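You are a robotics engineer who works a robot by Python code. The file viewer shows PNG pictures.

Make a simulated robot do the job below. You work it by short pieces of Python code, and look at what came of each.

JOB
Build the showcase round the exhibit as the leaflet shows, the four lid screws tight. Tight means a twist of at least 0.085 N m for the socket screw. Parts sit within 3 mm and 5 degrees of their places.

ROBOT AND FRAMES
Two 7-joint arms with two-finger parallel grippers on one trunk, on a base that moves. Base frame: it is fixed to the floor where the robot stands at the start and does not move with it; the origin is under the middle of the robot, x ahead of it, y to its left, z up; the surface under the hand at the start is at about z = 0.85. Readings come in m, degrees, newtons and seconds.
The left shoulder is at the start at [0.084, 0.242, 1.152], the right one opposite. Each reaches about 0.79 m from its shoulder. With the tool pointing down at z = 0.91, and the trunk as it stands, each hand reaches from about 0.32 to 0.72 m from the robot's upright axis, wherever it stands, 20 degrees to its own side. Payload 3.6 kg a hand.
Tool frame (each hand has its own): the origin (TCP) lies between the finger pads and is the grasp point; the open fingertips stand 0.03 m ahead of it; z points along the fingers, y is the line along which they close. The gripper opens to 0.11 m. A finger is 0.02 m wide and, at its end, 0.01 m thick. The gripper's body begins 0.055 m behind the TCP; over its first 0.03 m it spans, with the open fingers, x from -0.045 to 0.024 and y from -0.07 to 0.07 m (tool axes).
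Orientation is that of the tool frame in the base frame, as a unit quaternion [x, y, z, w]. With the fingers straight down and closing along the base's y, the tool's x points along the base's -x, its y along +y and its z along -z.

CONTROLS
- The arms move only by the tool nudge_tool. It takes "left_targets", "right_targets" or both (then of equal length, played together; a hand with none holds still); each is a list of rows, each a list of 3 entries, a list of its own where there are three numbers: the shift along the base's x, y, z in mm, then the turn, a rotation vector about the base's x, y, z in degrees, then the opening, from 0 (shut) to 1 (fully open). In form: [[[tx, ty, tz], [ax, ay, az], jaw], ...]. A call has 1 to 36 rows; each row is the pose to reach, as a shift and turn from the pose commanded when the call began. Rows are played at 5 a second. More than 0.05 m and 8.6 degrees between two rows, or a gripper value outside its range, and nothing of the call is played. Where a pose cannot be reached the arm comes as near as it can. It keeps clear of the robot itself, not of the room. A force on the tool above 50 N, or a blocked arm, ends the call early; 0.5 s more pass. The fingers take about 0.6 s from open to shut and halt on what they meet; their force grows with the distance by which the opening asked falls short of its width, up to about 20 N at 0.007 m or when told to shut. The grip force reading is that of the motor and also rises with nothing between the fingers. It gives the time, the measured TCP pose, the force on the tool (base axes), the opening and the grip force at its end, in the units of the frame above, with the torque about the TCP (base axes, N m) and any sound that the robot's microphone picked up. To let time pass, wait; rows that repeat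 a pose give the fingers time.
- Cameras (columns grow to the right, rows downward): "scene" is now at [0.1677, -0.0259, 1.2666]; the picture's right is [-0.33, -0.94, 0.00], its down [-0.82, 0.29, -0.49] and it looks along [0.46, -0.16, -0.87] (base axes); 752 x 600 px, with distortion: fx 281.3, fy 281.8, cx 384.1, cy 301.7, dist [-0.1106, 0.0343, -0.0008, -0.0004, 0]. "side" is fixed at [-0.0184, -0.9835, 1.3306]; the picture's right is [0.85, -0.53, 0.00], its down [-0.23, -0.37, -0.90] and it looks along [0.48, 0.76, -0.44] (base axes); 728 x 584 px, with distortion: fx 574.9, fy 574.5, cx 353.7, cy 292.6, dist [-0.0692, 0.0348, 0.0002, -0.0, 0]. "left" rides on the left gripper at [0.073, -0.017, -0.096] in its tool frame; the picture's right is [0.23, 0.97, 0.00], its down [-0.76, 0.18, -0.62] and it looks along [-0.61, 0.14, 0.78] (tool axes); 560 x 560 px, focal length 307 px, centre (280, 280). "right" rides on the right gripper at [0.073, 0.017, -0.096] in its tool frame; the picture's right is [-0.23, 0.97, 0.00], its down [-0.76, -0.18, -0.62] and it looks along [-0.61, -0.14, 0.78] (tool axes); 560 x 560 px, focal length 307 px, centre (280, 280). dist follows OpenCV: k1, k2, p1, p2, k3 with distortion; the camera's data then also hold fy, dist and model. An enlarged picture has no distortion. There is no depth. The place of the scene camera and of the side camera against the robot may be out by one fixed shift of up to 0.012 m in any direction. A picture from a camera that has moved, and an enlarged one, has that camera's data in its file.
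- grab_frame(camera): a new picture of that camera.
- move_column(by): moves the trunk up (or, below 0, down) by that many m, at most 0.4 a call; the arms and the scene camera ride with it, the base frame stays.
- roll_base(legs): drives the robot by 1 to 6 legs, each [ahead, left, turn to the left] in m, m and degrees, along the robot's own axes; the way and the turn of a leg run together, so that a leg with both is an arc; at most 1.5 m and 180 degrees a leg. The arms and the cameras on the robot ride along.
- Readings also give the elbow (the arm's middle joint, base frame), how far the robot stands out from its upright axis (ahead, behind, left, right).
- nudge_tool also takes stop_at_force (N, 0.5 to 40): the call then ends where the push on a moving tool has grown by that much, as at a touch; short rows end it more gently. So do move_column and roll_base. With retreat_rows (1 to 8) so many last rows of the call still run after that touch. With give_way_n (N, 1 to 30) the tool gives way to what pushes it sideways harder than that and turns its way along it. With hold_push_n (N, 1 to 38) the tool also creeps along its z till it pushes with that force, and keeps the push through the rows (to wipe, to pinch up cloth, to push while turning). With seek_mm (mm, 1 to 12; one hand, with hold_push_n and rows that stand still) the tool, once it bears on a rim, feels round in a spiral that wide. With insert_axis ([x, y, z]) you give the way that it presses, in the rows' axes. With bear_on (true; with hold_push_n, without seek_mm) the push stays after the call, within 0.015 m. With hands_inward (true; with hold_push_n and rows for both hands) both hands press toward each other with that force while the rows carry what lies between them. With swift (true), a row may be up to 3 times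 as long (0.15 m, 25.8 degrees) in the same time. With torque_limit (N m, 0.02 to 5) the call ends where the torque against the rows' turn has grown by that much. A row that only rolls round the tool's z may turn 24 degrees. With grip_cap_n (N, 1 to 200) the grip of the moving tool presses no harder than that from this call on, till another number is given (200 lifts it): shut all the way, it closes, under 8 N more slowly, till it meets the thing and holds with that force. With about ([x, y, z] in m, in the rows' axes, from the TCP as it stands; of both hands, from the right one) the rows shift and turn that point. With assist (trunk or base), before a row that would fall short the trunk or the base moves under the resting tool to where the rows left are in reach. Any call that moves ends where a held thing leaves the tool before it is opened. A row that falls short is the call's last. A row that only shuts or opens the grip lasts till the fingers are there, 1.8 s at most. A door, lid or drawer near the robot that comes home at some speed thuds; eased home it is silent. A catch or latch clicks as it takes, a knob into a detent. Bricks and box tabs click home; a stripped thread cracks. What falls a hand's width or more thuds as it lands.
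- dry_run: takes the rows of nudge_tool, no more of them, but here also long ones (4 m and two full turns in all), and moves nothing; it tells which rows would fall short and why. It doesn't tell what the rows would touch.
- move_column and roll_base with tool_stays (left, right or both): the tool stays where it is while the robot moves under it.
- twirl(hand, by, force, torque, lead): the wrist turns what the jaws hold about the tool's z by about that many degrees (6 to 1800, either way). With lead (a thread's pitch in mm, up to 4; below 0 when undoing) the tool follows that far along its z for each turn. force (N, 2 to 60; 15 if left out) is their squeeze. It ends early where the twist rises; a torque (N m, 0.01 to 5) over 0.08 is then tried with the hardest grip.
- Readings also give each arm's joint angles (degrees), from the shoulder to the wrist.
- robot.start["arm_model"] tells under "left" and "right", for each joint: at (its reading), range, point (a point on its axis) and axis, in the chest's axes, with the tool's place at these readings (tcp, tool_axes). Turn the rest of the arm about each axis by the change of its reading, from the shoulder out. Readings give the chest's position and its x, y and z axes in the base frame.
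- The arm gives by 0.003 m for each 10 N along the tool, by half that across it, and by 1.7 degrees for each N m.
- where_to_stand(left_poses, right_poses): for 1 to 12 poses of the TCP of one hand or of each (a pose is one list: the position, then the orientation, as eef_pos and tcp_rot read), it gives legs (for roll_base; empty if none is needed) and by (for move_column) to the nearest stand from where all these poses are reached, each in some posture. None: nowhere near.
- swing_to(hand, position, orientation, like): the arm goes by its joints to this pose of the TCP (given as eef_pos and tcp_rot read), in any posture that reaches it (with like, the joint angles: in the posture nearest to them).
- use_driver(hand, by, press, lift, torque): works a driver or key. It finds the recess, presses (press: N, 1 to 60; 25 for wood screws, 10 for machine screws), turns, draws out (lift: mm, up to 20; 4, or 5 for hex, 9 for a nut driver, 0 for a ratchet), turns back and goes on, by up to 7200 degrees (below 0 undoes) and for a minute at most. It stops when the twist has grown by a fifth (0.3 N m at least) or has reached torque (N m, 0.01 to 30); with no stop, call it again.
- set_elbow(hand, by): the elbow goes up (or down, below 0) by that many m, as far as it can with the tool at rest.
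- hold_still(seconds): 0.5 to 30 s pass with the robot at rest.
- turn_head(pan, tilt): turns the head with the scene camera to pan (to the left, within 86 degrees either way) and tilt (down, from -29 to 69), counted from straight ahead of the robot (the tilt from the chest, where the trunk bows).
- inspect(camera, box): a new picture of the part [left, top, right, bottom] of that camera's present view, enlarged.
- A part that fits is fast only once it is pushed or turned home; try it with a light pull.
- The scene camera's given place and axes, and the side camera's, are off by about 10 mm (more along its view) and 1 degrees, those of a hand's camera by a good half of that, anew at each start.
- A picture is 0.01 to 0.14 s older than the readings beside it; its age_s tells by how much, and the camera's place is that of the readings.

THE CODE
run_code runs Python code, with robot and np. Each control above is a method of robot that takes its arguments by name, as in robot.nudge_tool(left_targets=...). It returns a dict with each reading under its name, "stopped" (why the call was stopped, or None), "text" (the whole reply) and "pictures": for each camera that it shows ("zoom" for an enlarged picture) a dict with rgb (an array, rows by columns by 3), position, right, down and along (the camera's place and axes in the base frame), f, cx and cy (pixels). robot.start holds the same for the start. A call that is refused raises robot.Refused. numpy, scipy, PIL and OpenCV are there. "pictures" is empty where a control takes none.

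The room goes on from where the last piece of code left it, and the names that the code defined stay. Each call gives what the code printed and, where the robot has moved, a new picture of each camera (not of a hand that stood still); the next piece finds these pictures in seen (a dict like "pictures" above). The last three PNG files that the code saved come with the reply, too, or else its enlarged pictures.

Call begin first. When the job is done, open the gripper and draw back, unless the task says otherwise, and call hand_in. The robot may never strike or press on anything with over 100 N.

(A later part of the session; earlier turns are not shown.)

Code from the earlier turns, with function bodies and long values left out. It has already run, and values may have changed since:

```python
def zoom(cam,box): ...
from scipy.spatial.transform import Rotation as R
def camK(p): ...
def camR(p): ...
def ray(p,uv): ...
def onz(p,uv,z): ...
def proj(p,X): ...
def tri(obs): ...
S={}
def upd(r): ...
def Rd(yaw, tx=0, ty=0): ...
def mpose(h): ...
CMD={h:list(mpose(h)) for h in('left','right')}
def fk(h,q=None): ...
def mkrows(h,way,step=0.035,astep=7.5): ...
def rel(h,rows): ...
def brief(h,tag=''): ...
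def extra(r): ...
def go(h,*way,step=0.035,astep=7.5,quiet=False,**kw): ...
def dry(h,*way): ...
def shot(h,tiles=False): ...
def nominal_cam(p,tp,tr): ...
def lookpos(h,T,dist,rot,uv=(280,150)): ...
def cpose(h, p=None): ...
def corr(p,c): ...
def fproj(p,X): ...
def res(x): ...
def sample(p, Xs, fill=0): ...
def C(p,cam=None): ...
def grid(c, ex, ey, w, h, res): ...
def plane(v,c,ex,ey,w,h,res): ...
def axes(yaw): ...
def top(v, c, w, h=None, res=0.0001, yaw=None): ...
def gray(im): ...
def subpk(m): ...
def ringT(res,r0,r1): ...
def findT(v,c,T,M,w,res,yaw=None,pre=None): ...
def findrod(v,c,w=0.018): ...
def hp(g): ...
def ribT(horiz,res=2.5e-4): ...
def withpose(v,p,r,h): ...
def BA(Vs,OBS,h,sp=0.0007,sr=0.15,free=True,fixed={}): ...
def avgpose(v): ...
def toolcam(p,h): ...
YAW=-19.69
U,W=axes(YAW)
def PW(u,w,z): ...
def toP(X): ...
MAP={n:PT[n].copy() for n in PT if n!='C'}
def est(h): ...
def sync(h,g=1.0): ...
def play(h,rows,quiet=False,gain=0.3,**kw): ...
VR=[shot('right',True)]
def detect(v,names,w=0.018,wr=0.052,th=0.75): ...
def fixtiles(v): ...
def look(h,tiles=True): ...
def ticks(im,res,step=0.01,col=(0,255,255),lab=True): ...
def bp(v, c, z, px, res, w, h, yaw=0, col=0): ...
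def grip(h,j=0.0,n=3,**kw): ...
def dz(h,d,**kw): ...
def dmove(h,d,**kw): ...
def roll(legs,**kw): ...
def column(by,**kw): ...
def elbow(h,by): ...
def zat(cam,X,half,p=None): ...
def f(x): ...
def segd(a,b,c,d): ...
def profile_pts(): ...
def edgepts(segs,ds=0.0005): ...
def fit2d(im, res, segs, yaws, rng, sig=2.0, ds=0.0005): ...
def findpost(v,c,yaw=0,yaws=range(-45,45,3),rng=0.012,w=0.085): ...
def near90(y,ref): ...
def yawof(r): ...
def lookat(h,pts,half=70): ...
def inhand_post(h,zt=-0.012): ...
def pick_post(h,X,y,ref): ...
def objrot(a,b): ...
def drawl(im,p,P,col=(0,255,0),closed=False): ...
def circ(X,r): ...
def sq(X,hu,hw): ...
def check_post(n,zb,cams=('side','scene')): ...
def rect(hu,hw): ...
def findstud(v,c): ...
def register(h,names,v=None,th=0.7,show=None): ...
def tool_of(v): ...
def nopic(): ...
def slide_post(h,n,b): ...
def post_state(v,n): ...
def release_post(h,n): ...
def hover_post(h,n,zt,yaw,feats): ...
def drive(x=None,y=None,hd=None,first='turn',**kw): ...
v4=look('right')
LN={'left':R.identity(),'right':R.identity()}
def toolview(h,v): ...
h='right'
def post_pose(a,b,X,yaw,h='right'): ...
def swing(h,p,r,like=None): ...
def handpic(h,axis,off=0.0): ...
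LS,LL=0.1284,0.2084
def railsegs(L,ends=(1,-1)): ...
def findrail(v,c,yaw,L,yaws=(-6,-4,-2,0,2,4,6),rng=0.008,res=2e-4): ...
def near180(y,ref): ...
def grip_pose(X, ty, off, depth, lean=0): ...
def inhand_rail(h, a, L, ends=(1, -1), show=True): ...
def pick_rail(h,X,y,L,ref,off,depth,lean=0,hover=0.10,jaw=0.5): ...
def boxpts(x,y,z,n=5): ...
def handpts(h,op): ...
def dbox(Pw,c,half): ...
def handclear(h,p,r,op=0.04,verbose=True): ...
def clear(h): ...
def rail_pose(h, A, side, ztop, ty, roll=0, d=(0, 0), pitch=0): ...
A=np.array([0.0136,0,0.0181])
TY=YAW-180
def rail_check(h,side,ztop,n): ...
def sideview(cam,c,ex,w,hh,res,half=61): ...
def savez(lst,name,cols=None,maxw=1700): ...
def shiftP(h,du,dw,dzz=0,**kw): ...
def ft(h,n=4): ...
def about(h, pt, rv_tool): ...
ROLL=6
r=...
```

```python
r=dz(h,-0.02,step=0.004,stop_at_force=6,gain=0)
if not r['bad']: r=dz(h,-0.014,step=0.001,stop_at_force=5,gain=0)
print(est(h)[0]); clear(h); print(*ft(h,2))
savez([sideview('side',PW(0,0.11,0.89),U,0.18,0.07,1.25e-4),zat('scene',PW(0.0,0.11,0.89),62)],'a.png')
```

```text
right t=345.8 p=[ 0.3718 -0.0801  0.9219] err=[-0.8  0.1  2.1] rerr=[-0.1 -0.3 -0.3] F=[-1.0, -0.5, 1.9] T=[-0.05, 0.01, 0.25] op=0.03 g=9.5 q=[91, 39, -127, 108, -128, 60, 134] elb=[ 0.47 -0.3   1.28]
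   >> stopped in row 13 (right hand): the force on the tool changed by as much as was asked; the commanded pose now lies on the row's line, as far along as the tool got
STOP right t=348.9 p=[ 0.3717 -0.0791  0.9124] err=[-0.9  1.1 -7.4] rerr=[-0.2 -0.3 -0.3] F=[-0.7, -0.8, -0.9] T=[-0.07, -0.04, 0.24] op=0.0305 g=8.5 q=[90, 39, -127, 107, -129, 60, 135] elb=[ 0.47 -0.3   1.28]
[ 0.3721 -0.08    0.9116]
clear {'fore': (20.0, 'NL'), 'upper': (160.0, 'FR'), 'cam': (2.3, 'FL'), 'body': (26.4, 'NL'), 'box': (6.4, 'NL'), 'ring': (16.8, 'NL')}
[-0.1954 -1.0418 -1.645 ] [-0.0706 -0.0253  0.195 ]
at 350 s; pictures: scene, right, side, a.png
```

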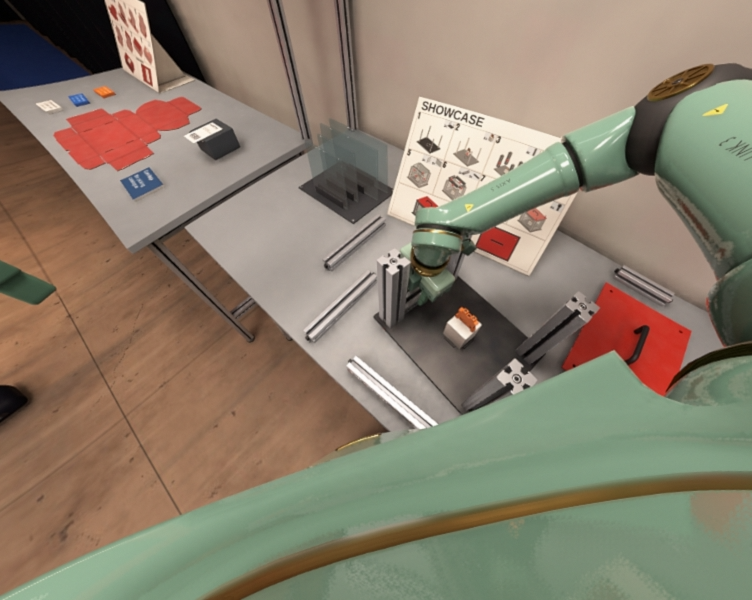

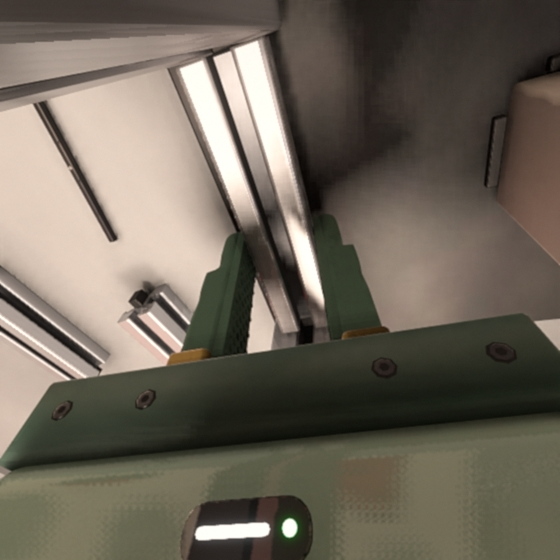

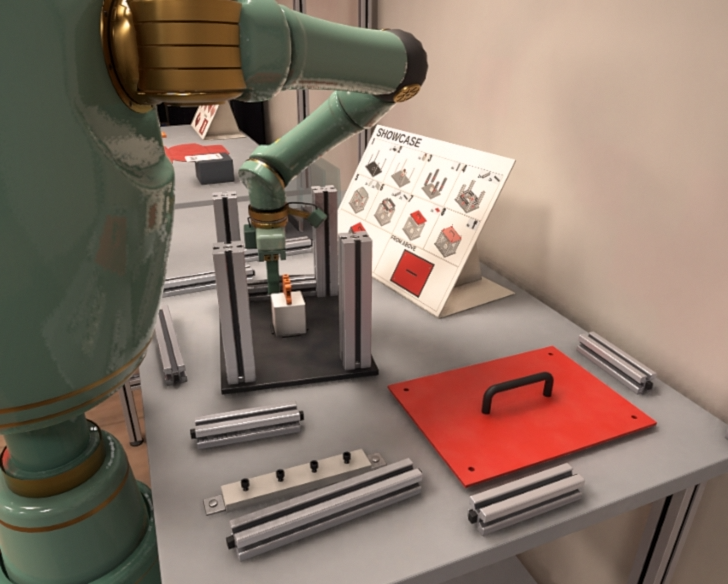

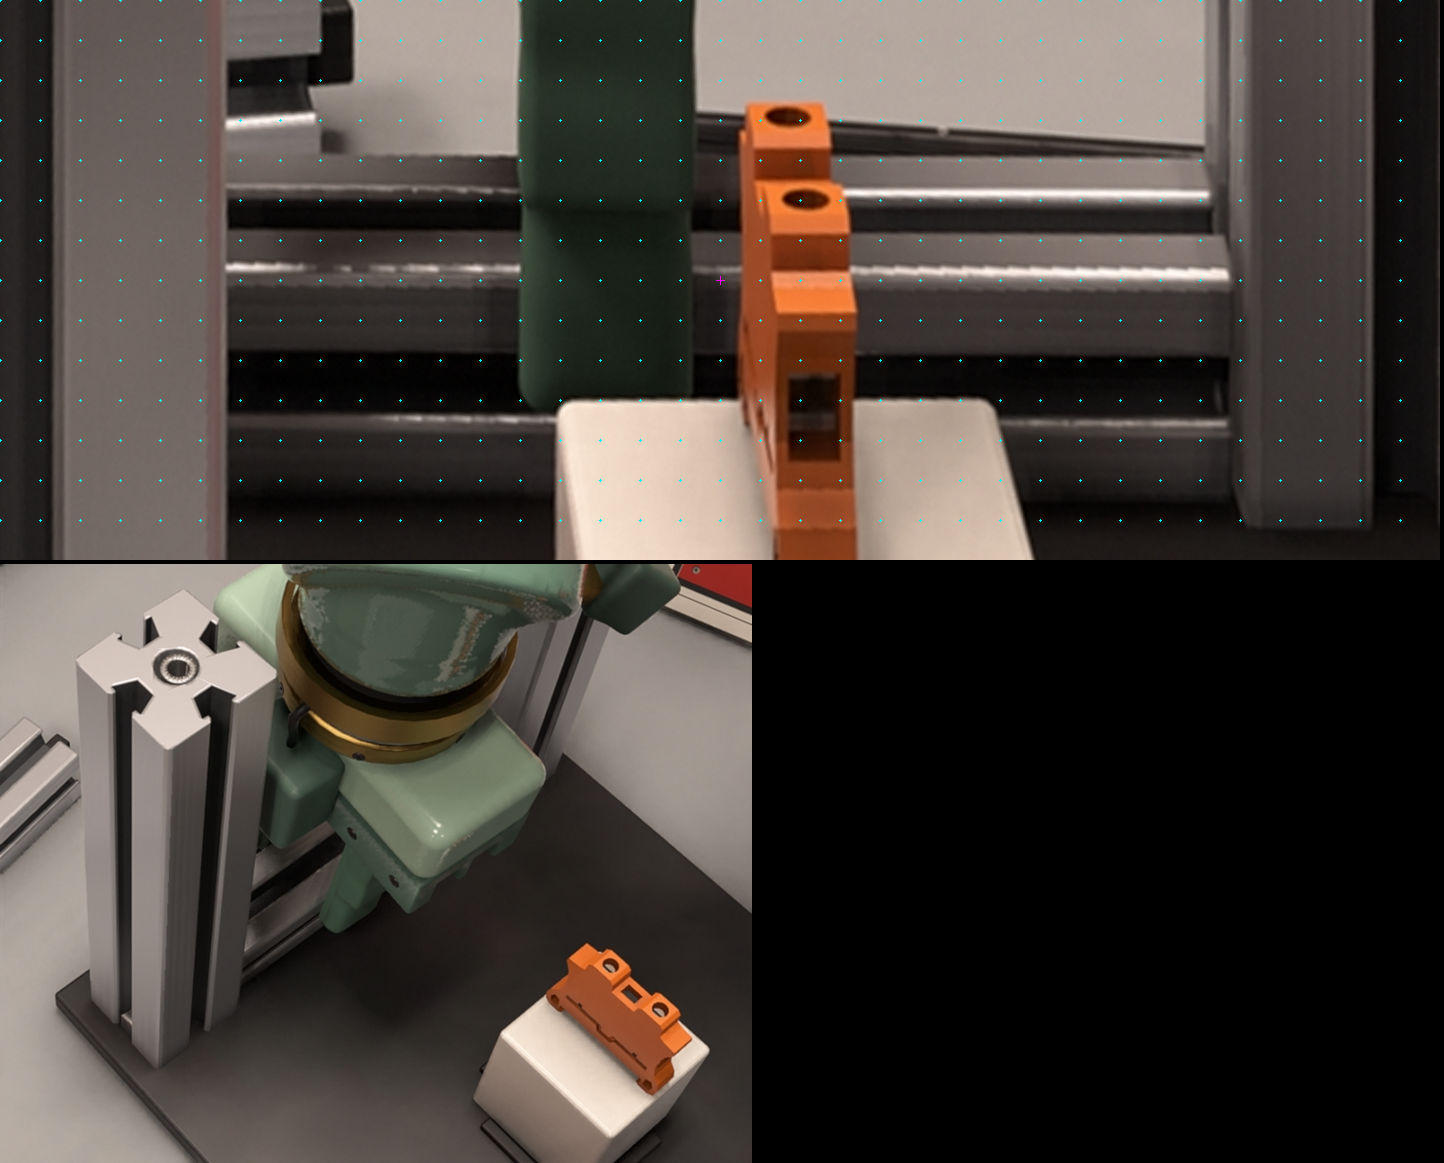

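```python
grip(h,0.4,grip_cap_n=200)
r=dz(h,0.07,step=0.007,stop_at_force=4,gain=0)
if not r['bad']:
    dz(h,0.13,step=0.02,stop_at_force=4)
    go(h,(PW(-0.02,0.125,1.2),Rd(TY,0,12),0.8))
    v=lookat(h,[MAP['FL'],MAP['NL'],PW(0,0.125,0.892)],70)
    X,y,s,im=findrail(v,PW(0,0.125,0.892),YAW,LS,(-1,0,1),0.003); print(toP(X)*1000,y-YAW,s)
    savez([post_state(v,'FL'),post_state(v,'NL'),im,sideview('side',PW(0,0.11,0.89),U,0.18,0.07,1.25e-4)],'a.png')
```

```text
right t=350.6 p=[ 0.3726 -0.078   0.9104] err=[ 0.5  2.  -1.2] rerr=[ 0.2  0.2 -0.1] F=[0.2, -0.8, 0.3] T=[0.04, 0.04, -0.04] op=0.0445 g=0.0 q=[89, 39, -126, 107, -129, 59, 135] elb=[ 0.47 -0.3   1.28]
right t=353.9 p=[ 0.3715 -0.0812  0.9797] err=[-0.6 -1.2 -1.9] rerr=[ 0.2  0.2 -0.1] F=[-0.7, 0.4, 0.0] T=[-0.01, -0.01, 0.0] op=0.0445 g=0.0 q=[98, 43, -124, 115, -124, 67, 131] elb=[ 0.48 -0.32  1.32]
right t=359.6 p=[ 0.3736 -0.0793  1.1121] err=[1.5 0.7 0.5] rerr=[ 0.2  0.2 -0.1] F=[0.6, -0.8, 0.5] T=[0.01, -0.01, -0.01] op=0.0445 g=0.0 q=[116, 47, -120, 121, -111, 80, 121] elb=[ 0.47 -0.35  1.39]
right t=360.7 p=[ 0.3652 -0.0749  1.1989] err=[-1.   0.  -1.1] rerr=[0.4 0.3 0. ] F=[-0.3, -0.2, -0.2] T=[-0.02, -0.01, -0.02] op=0.0878 g=0.0 q=[130, 36, -120, 116, -104, 98, 110] elb=[ 0.44 -0.32  1.46]
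[  0.0685 125.0174 892.    ] -0.20299138669048133 0.7921738835030727
FL post vs map [0.32 0.1 ] post vs rod [ 0.02 -0.64] yaw -0.06 scores 0.87 0.43
NL post vs map [0.24 0.89] post vs rod [-0.16  0.42] yaw 0.66 scores 0.76 0.86
at 361 s; pictures: scene, right, side, a.png
```

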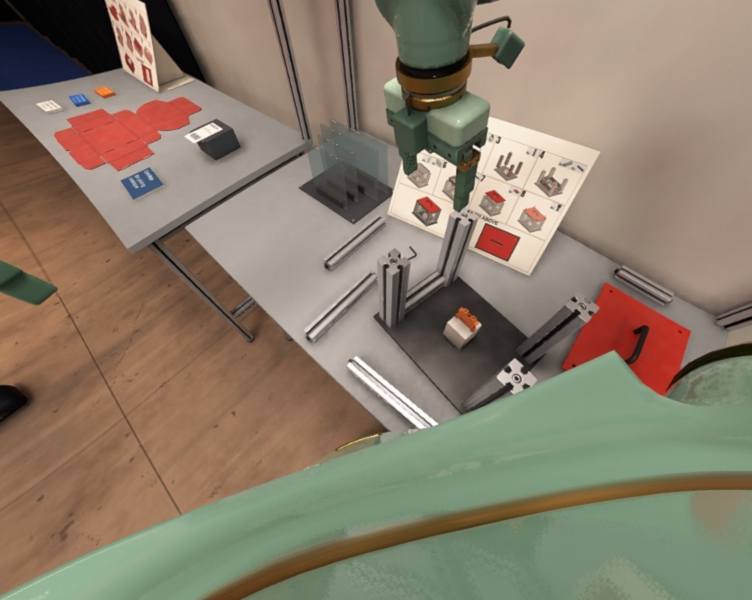

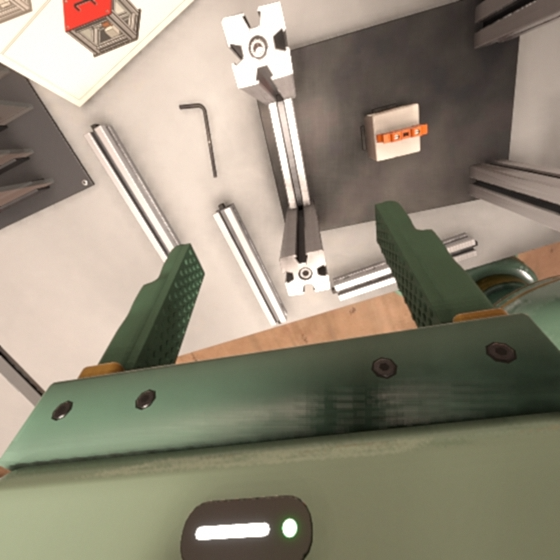

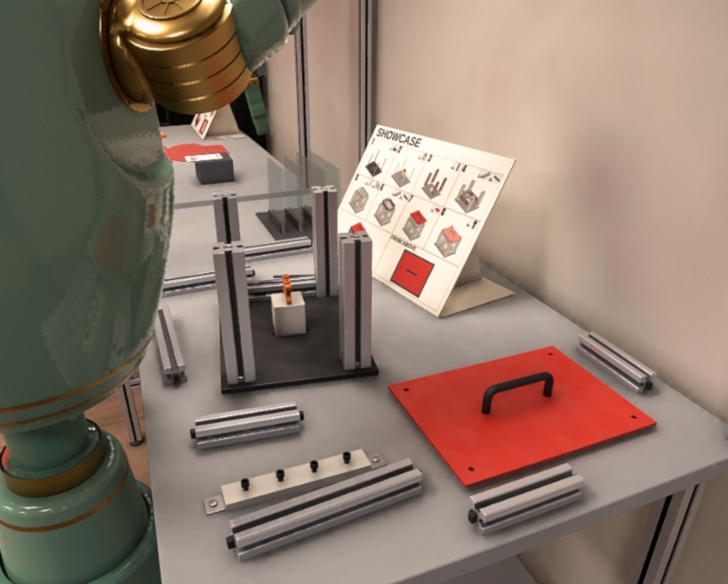

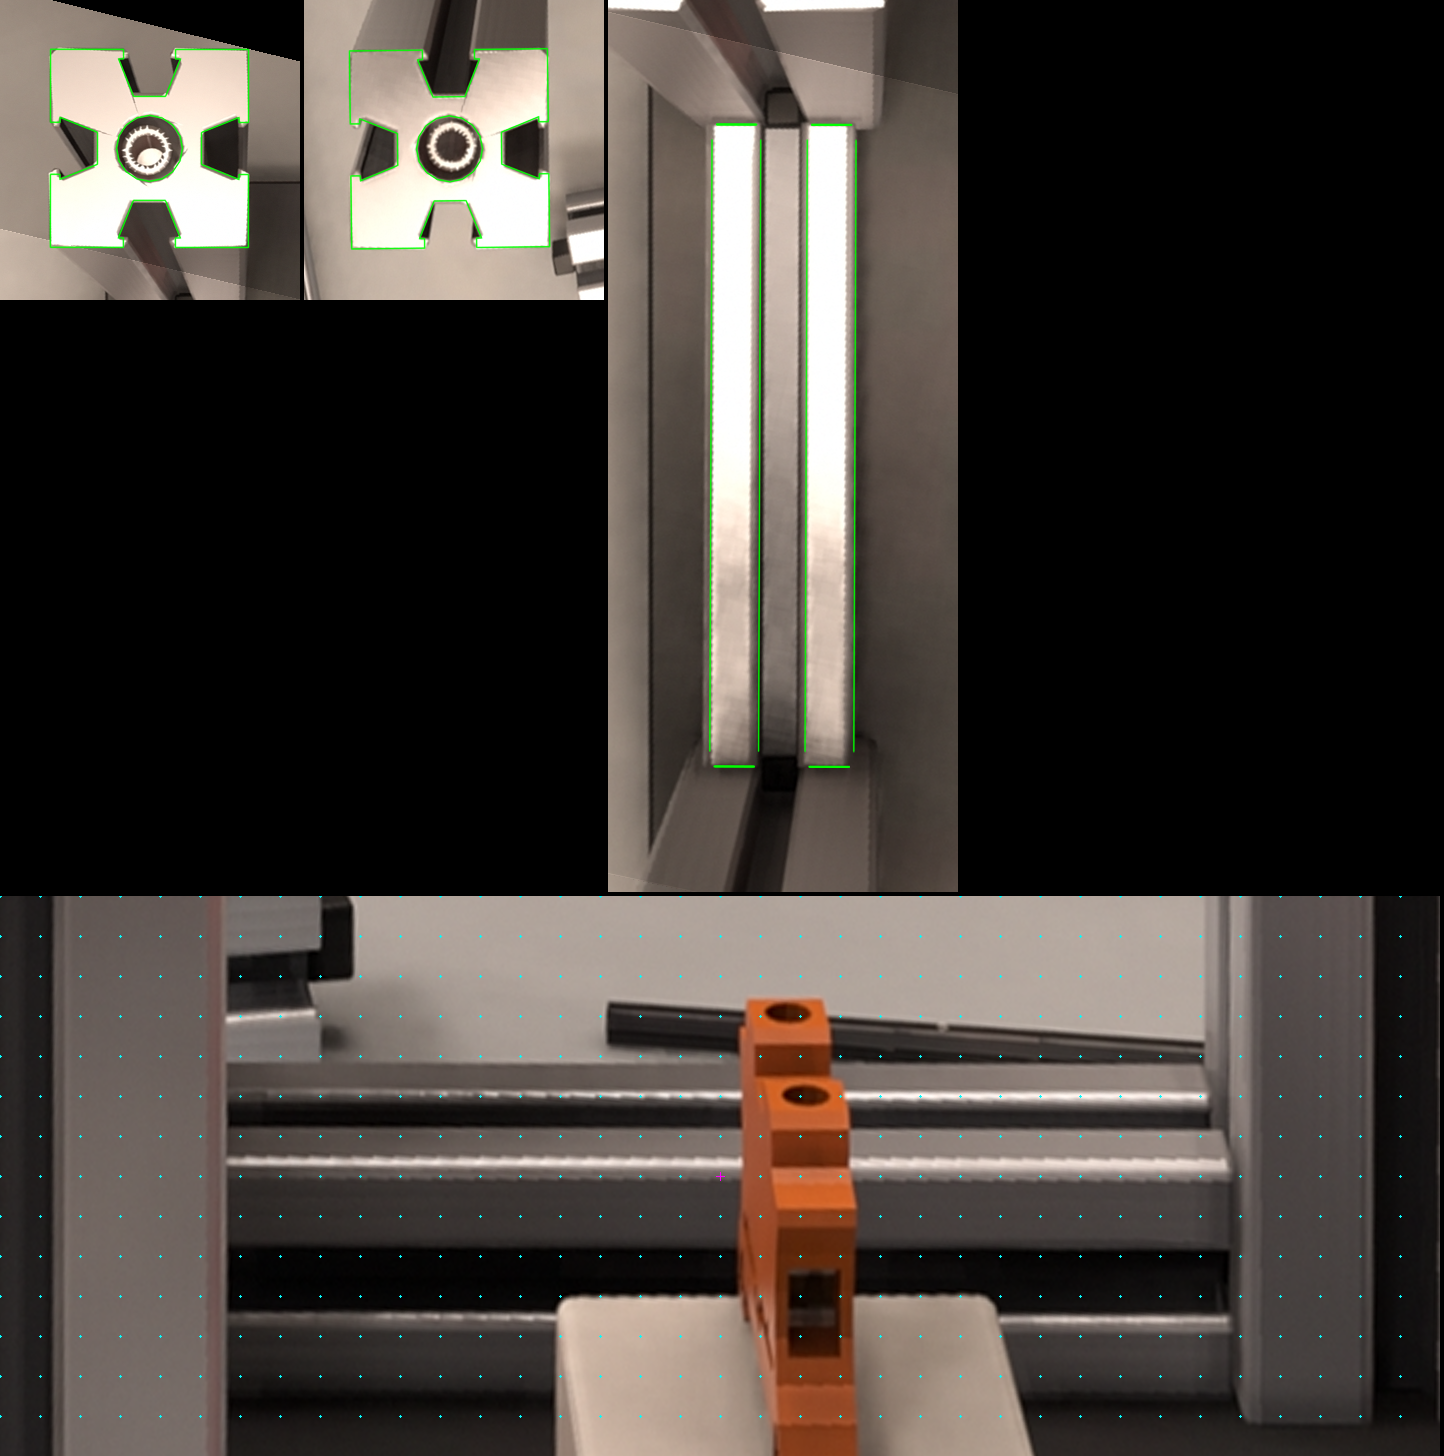

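```python
NV=np.array([np.cos(np.radians(-10.5)),np.sin(np.radians(-10.5)),0])
for uv in[(2,297),(160,238)]: X=onz(C(VR[0]),uv,0); print(X,X@NV)
for uv in[(2,258),(76,226)]: X=onz(C(v4),uv,0); print(X,X@NV)
go(h,([0.55,-0.40,1.2],Rd(-150)),([0.64,-0.52,1.15],Rd(-100.5),0.5))
v=look(h); X4,y4,s,im=findrail(v,[0.7095,-0.560,0.88],-100.5,LS); print(X4,y4,s,X4@NV)
savez([im,ticks(top(v,[0.72,-0.56,0.85],0.3,0.2,res=4e-4,yaw=-10.5)[0],4e-4,0.02)],'a.png')
p,tr,ln=grip_pose(X4,y4,-0.014,0.012)
print(robot.where_to_stand(right_poses=[list(p)+list(tr.as_quat())])['text'])
dry(h,(p+[0,0,0.1],tr),(p,tr))
```

```text
[ 0.4195 -2.3937  0.    ] 0.8486424592259446
[ 0.6331 -1.3219  0.    ] 0.8633824245788208
[ 0.4988 -2.0067  0.    ] 0.8561351297013521
[ 0.5947 -1.5273  0.    ] 0.8630750785468609
right t=364.8 p=[ 0.6407 -0.5202  1.1487] err=[ 0.7 -0.2 -1.3] rerr=[ 0.1 -0.1 -0.2] F=[-0.2, 0.0, -1.3] T=[-0.02, -0.01, -0.02] op=0.0547 g=0.0 q=[102, 105, -92, 82, -134, 119, -93] elb=[ 0.37 -0.62  1.31]
[ 0.708 -0.561  0.88 ] -101.38835734893921 0.6539108221173952 0.7983809749917508
legs: []
by: -0.2
right hand would fall short: row 3 (row 3: the arm is stretched; short by 0.02 m and 0.0 degrees; the last pose is in reach with the trunk moved by -0.05 m; with assist the robot looks for a place from which the rows are in reach)
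at 365 s; pictures: scene, right, side, a.png
```

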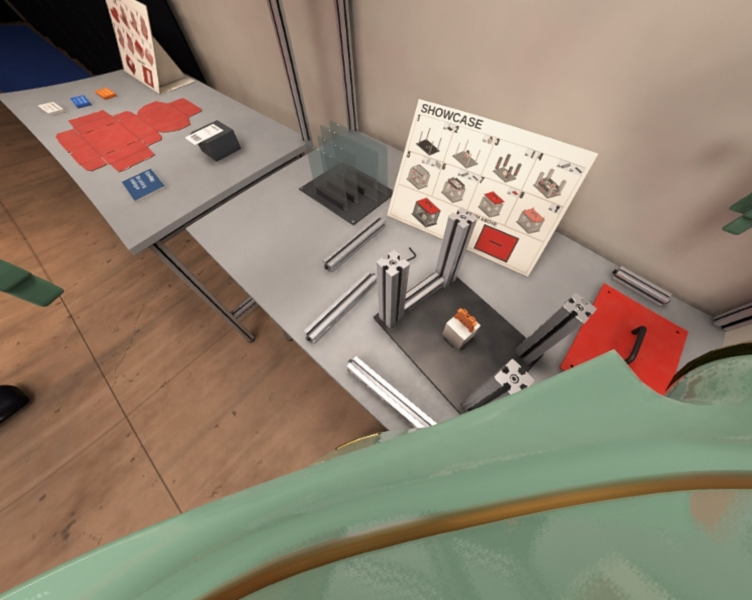

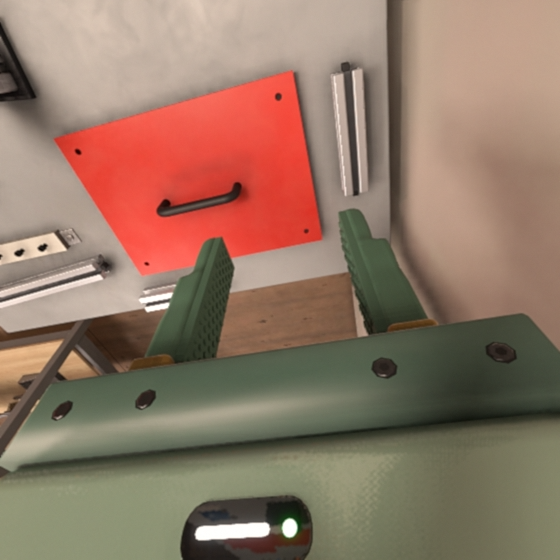

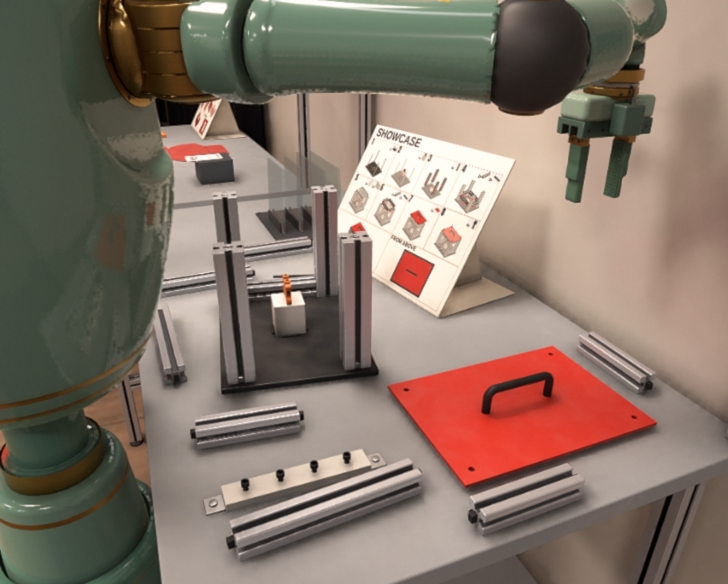

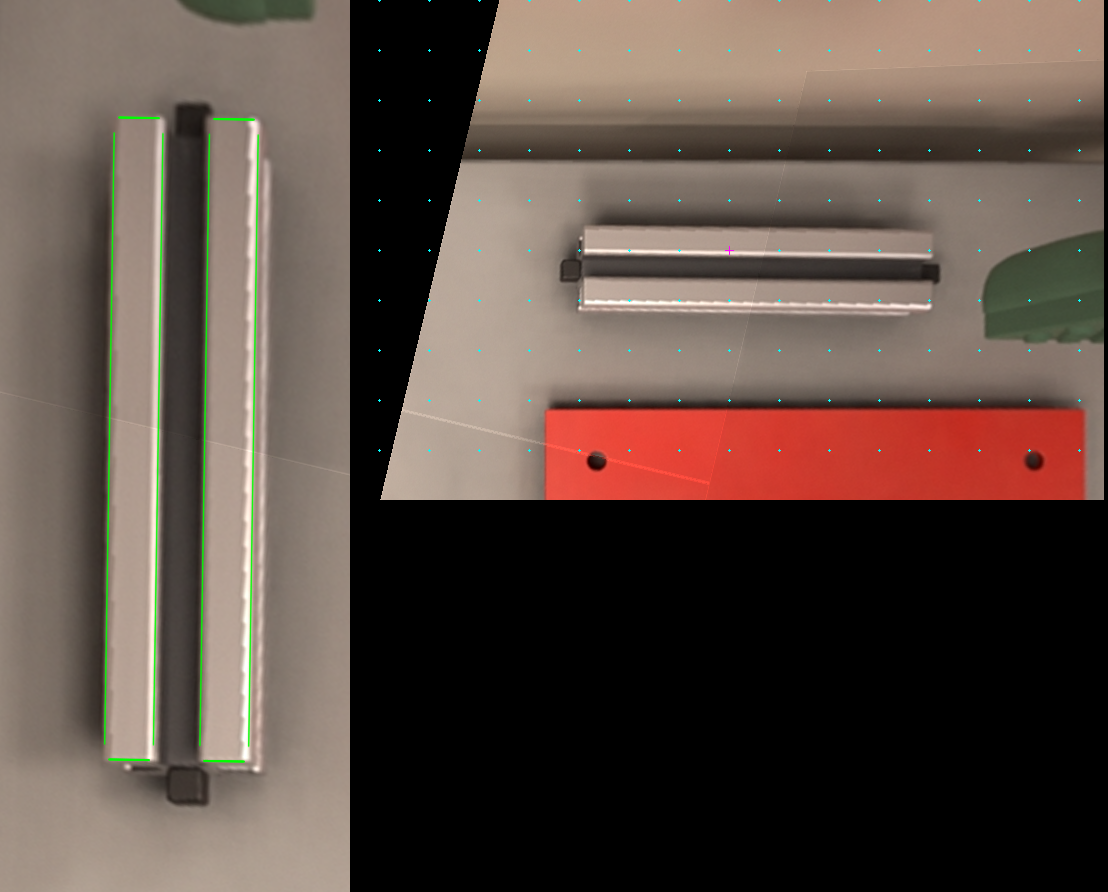

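```python
column(-0.06)
def rolled(X,ty,off,depth,roll):
    tv=Rd(ty)*R.from_rotvec([roll,0,0],degrees=True); tip=np.array(X)+Rd(ty).apply([off,0,0.005])+tv.apply([0,0,depth-0.005])
    return tip-tv.apply([0,0,0.03]),tv
p,tr=rolled(X4,y4,-0.014,0.012,-4); print(tr.apply([0,0,-1])@NV)
r=dry(h,(p+[0,0,0.1],tr),(p,tr))
go(h,(p+[0,0,0.1]-NV*0.01,tr,0.45),step=0.015,stop_at_force=4); dz(h,0,quiet=True)
v=look(h); X,y,s,im=findrail(v,X4,y4,LS,(-1,0,1),0.003); print(X,y,s); clear(h)
savez([im,zat('side',X+[0,0,0.2],130)],'a.png')
```

```text
chest [-0.0193, -0.2351, 1.258] travel [-0.371, 0.392] None
-0.06974808926753506
every row is in reach
right t=371.3 p=[ 0.6931 -0.5726  0.9951] err=[-0.7  0.  -2.8] rerr=[-0.2  0.4  0.3] F=[-0.6, -0.5, -0.4] T=[0.0, 0.0, 0.02] op=0.0496 g=0.1 q=[41, 100, -68, 62, -89, 75, -91] elb=[ 0.41 -0.58  1.29]
[ 0.7082 -0.5612  0.88  ] -101.29477558777596 0.6971223417492088
clear {'fore': (249.0, 'FR'), 'upper': (149.0, 'NR'), 'cam': (339.2, 'FR'), 'body': (297.5, 'FR'), 'box': (347.9, 'FR'), 'ring': (324.2, 'FR')}
at 372 s; pictures: scene, right, left, side, a.png
```

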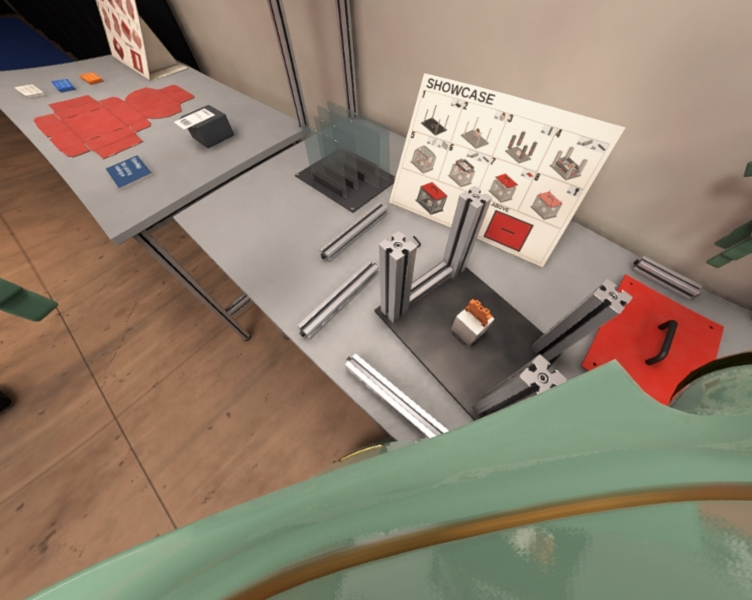

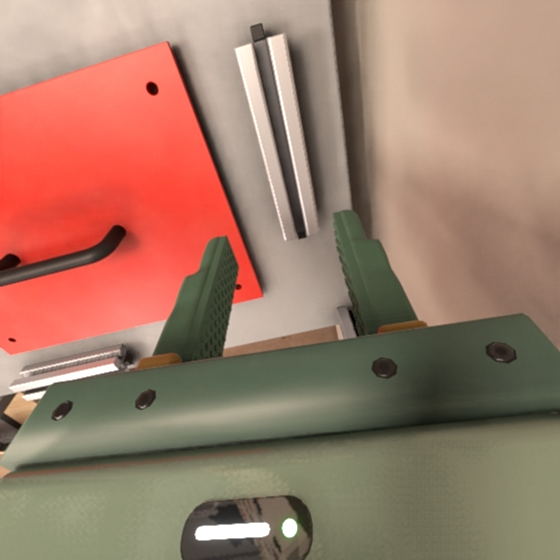

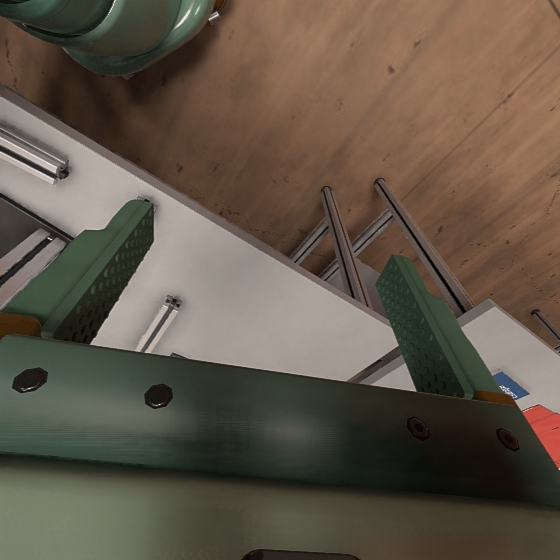

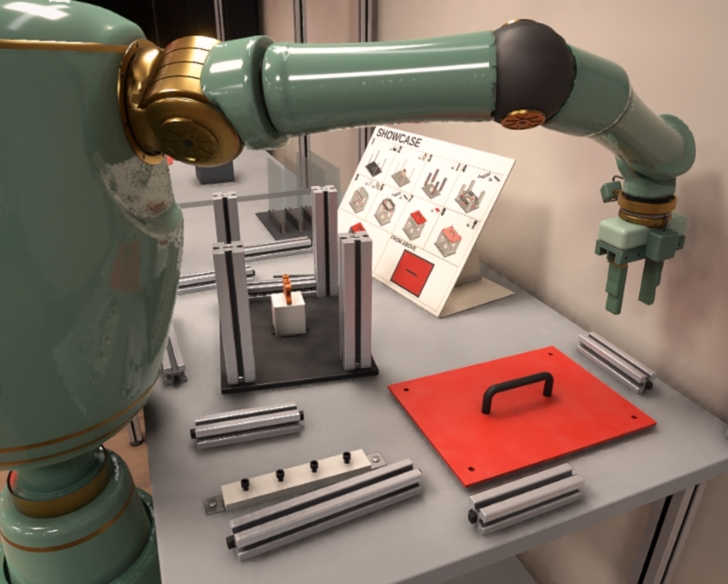

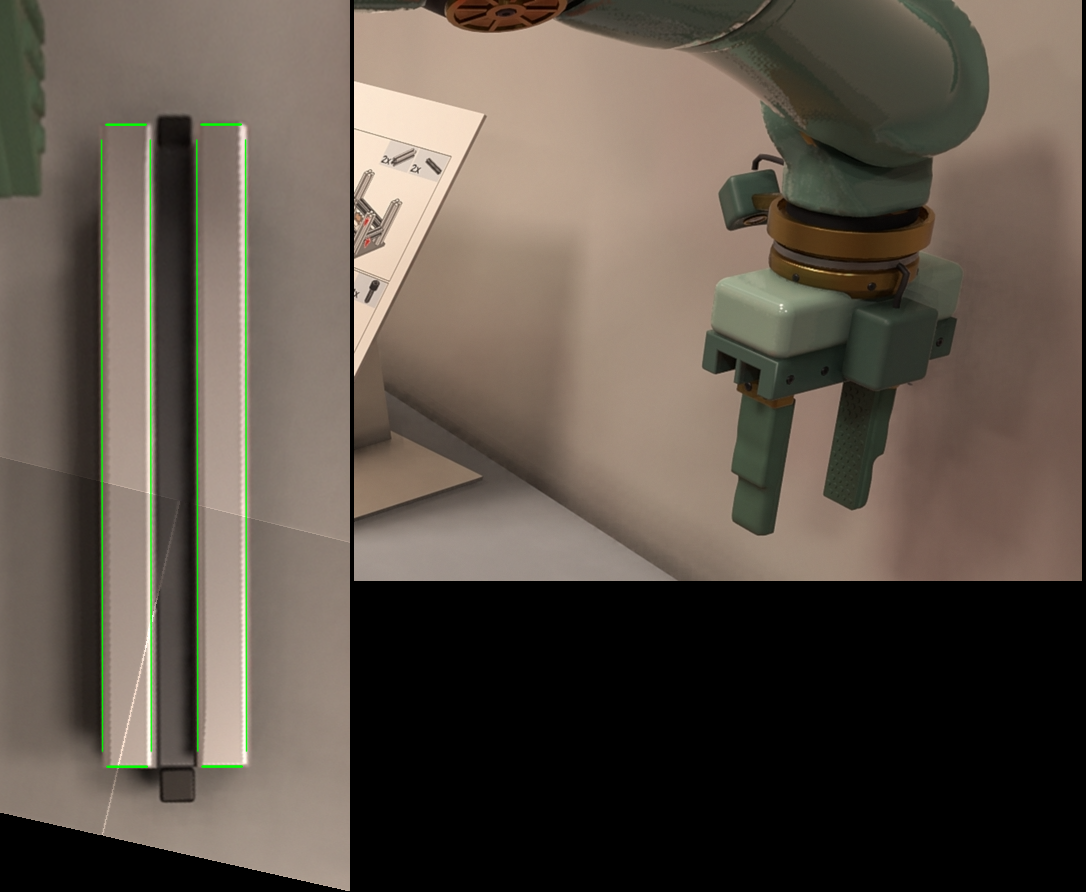

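```python
p,tr=rolled(X,y,-0.014,0.013,-4)
r=go(h,(p+[0,0,0.04],tr),(p,tr),step=0.008,stop_at_force=3.5)
if not r['bad']:
    grip(h); dz(h,0.01,step=0.003); dmove(h,-NV*0.03+[0,0,0.05],step=0.01)
    go(h,([0.62,-0.53,1.1],Rd(-101)),step=0.025); dz(h,0,quiet=True)
    A=np.array([0.014,0,0.017]); savez([inhand_rail(h,A,LS)],'a.png')
```

```text
right t=376.0 p=[ 0.7042 -0.5755  0.8972] err=[ 0.3 -0.9  0.3] rerr=[-0.1 -0.1  0.2] F=[-0.6, -0.3, -0.8] T=[0.0, 0.02, -0.03] op=0.0496 g=0.1 q=[37, 87, -73, 46, -79, 65, -95] elb=[ 0.44 -0.55  1.22]
right t=377.0 p=[ 0.704  -0.5749  0.8965] err=[-0.  -0.  -0.1] rerr=[ 0.1  0.1 -0.1] F=[0.0, -0.6, 1.5] T=[0.03, 0.02, 0.0] op=0.0294 g=20.0 q=[37, 87, -73, 46, -80, 65, -95] elb=[ 0.43 -0.55  1.22]
right t=378.1 p=[ 0.7051 -0.5759  0.907 ] err=[ 1.1 -1.   0.4] rerr=[-0.   0.   0.1] F=[-0.7, 0.3, -1.4] T=[0.0, 0.0, 0.0] op=0.0294 g=20.1 q=[38, 88, -73, 48, -81, 66, -94] elb=[ 0.43 -0.55  1.23]
right t=379.8 p=[ 0.674  -0.5687  0.9581] err=[-0.9  0.9  1.3] rerr=[0.  0.2 0.1] F=[0.6, 0.8, -1.6] T=[-0.04, 0.02, 0.01] op=0.0294 g=19.8 q=[37, 101, -73, 68, -81, 64, -85] elb=[ 0.41 -0.58  1.29]
right t=381.6 p=[ 0.6195 -0.5286  1.0997] err=[-0.5  1.4 -0.3] rerr=[-0.  -0.3 -0.2] F=[-0.2, -0.7, -1.9] T=[-0.02, 0.01, 0.03] op=0.0294 g=19.4 q=[36, 121, -60, 90, -84, 81, -81] elb=[ 0.35 -0.6   1.38]
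at 382 s; pictures: scene, right, side, a.png
```

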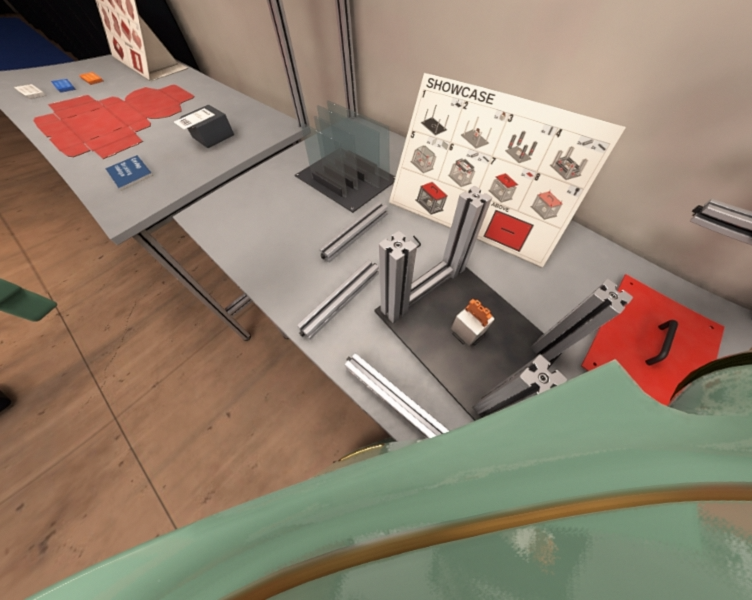

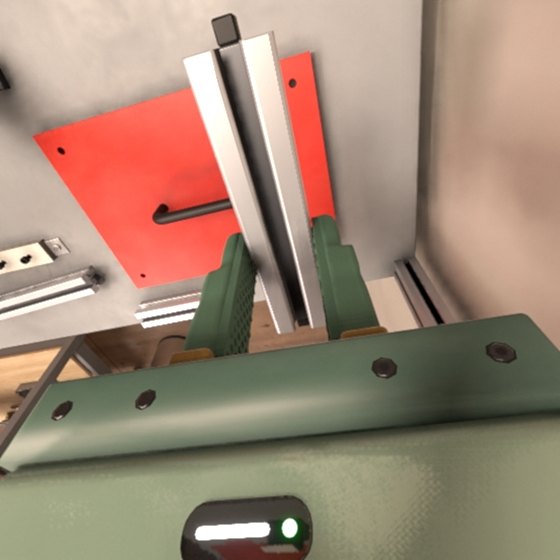

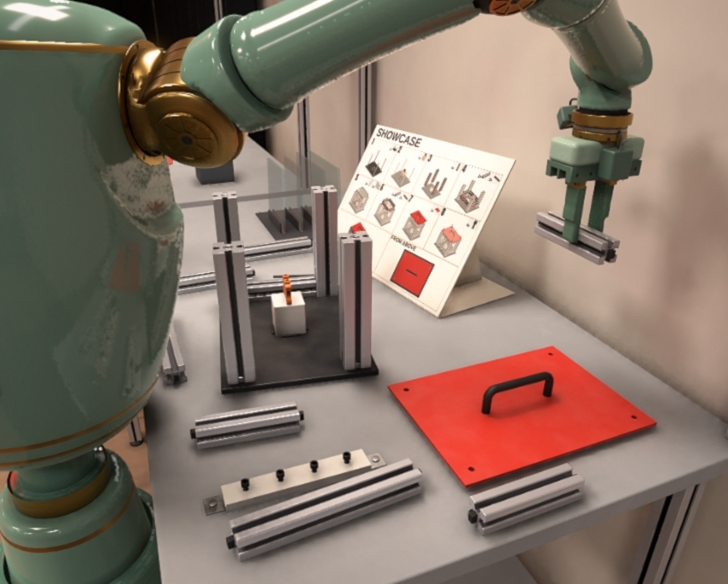

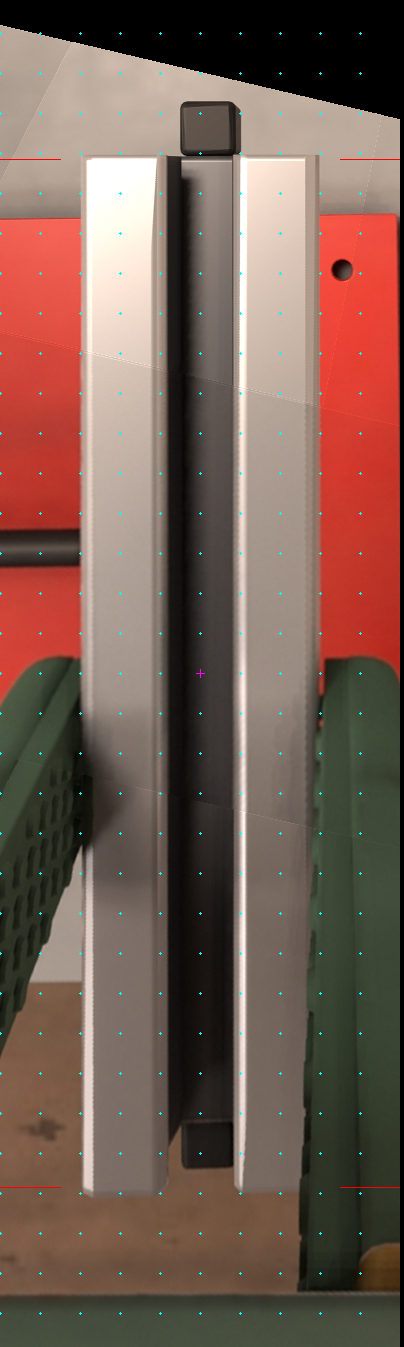

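```python
A=np.array([0.0142,0,0.0164])
go(h,([0.58,-0.52,1.17],Rd(-140)),step=0.025)
column(0.07)
drive(-0.14,-0.18,10,first='move')
brief(h)
go(h,rail_pose(h,A,'R',1.14,TY),step=0.03); elbow(h,0.15)
go(h,rail_pose(h,A,'R',1.095,TY),step=0.015,stop_at_force=4); dz(h,0,quiet=True); clear(h)
savez(rail_check(h,'R',1.095,'FR')+[sideview('side',PW(0,-0.14,1.065),U,0.18,0.07,1.25e-4,80)],'a.png',2)
```

```text
right t=383.5 p=[ 0.5799 -0.5191  1.1693] err=[-0.1  0.9 -0.7] rerr=[ 0.  -0.1 -0.2] F=[0.0, -0.3, -0.9] T=[-0.02, 0.04, 0.01] op=0.0294 g=19.5 q=[37, 132, -55, 98, -81, 87, -43] elb=[ 0.31 -0.6   1.43]
chest [-0.0285, -0.2457, 1.3271] travel [-0.441, 0.322] None
base [-0.139, -0.1808, 10.0] stopped None chest [-0.1202, -0.1784, 1.3281]
right t=388.1 p=[ 0.1697 -0.7795  1.239 ] err=[-0.2  0.2  0.2] rerr=[ 0. -0.  0.] F=[0.5, -0.2, -1.1] T=[0.0, -0.02, -0.02] op=0.0294 g=19.9 q=[25, 134, -54, 96, -72, 81, -44] elb=[-0.08 -0.66  1.52]
right t=392.0 p=[ 0.2882 -0.3119  1.1573] err=[0.8 0.4 0.9] rerr=[ 0.3  0.2 -0.1] F=[1.1, -0.5, -0.8] T=[0.06, 0.01, 0.0] op=0.0294 g=19.6 q=[-47, 143, 43, 118, -87, 71, 71] elb=[ 0.18 -0.55  1.48]
   >> right hand out of reach, approached as far as the arm can: row 1
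right t=392.7 p=[ 0.2876 -0.3115  1.1571] err=[0.1 0.8 0.4] rerr=[-0.   0.2  0. ] F=[0.2, 0.5, -1.8] T=[0.04, 0.02, -0.01] op=0.0294 g=19.8 q=[-44, 146, 39, 118, -83, 66, 71] elb=[ 0.18 -0.54  1.5 ]
right t=395.0 p=[ 0.287  -0.3117  1.1107] err=[-0.4  0.6 -0.7] rerr=[ 0.1 -0.2 -0. ] F=[0.9, 0.0, -1.1] T=[-0.02, 0.01, -0.01] op=0.0294 g=19.4 q=[-52, 144, 42, 118, -93, 65, 77] elb=[ 0.2  -0.54  1.46]
clear {'fore': (201.0, 'NR'), 'upper': (319.0, 'NR'), 'cam': (146.8, 'FR'), 'body': (107.2, 'NR'), 'box': (111.1, 'NR'), 'ring': (160.1, 'NR')}
at 395 s; pictures: scene, right, left, side, a.png
```

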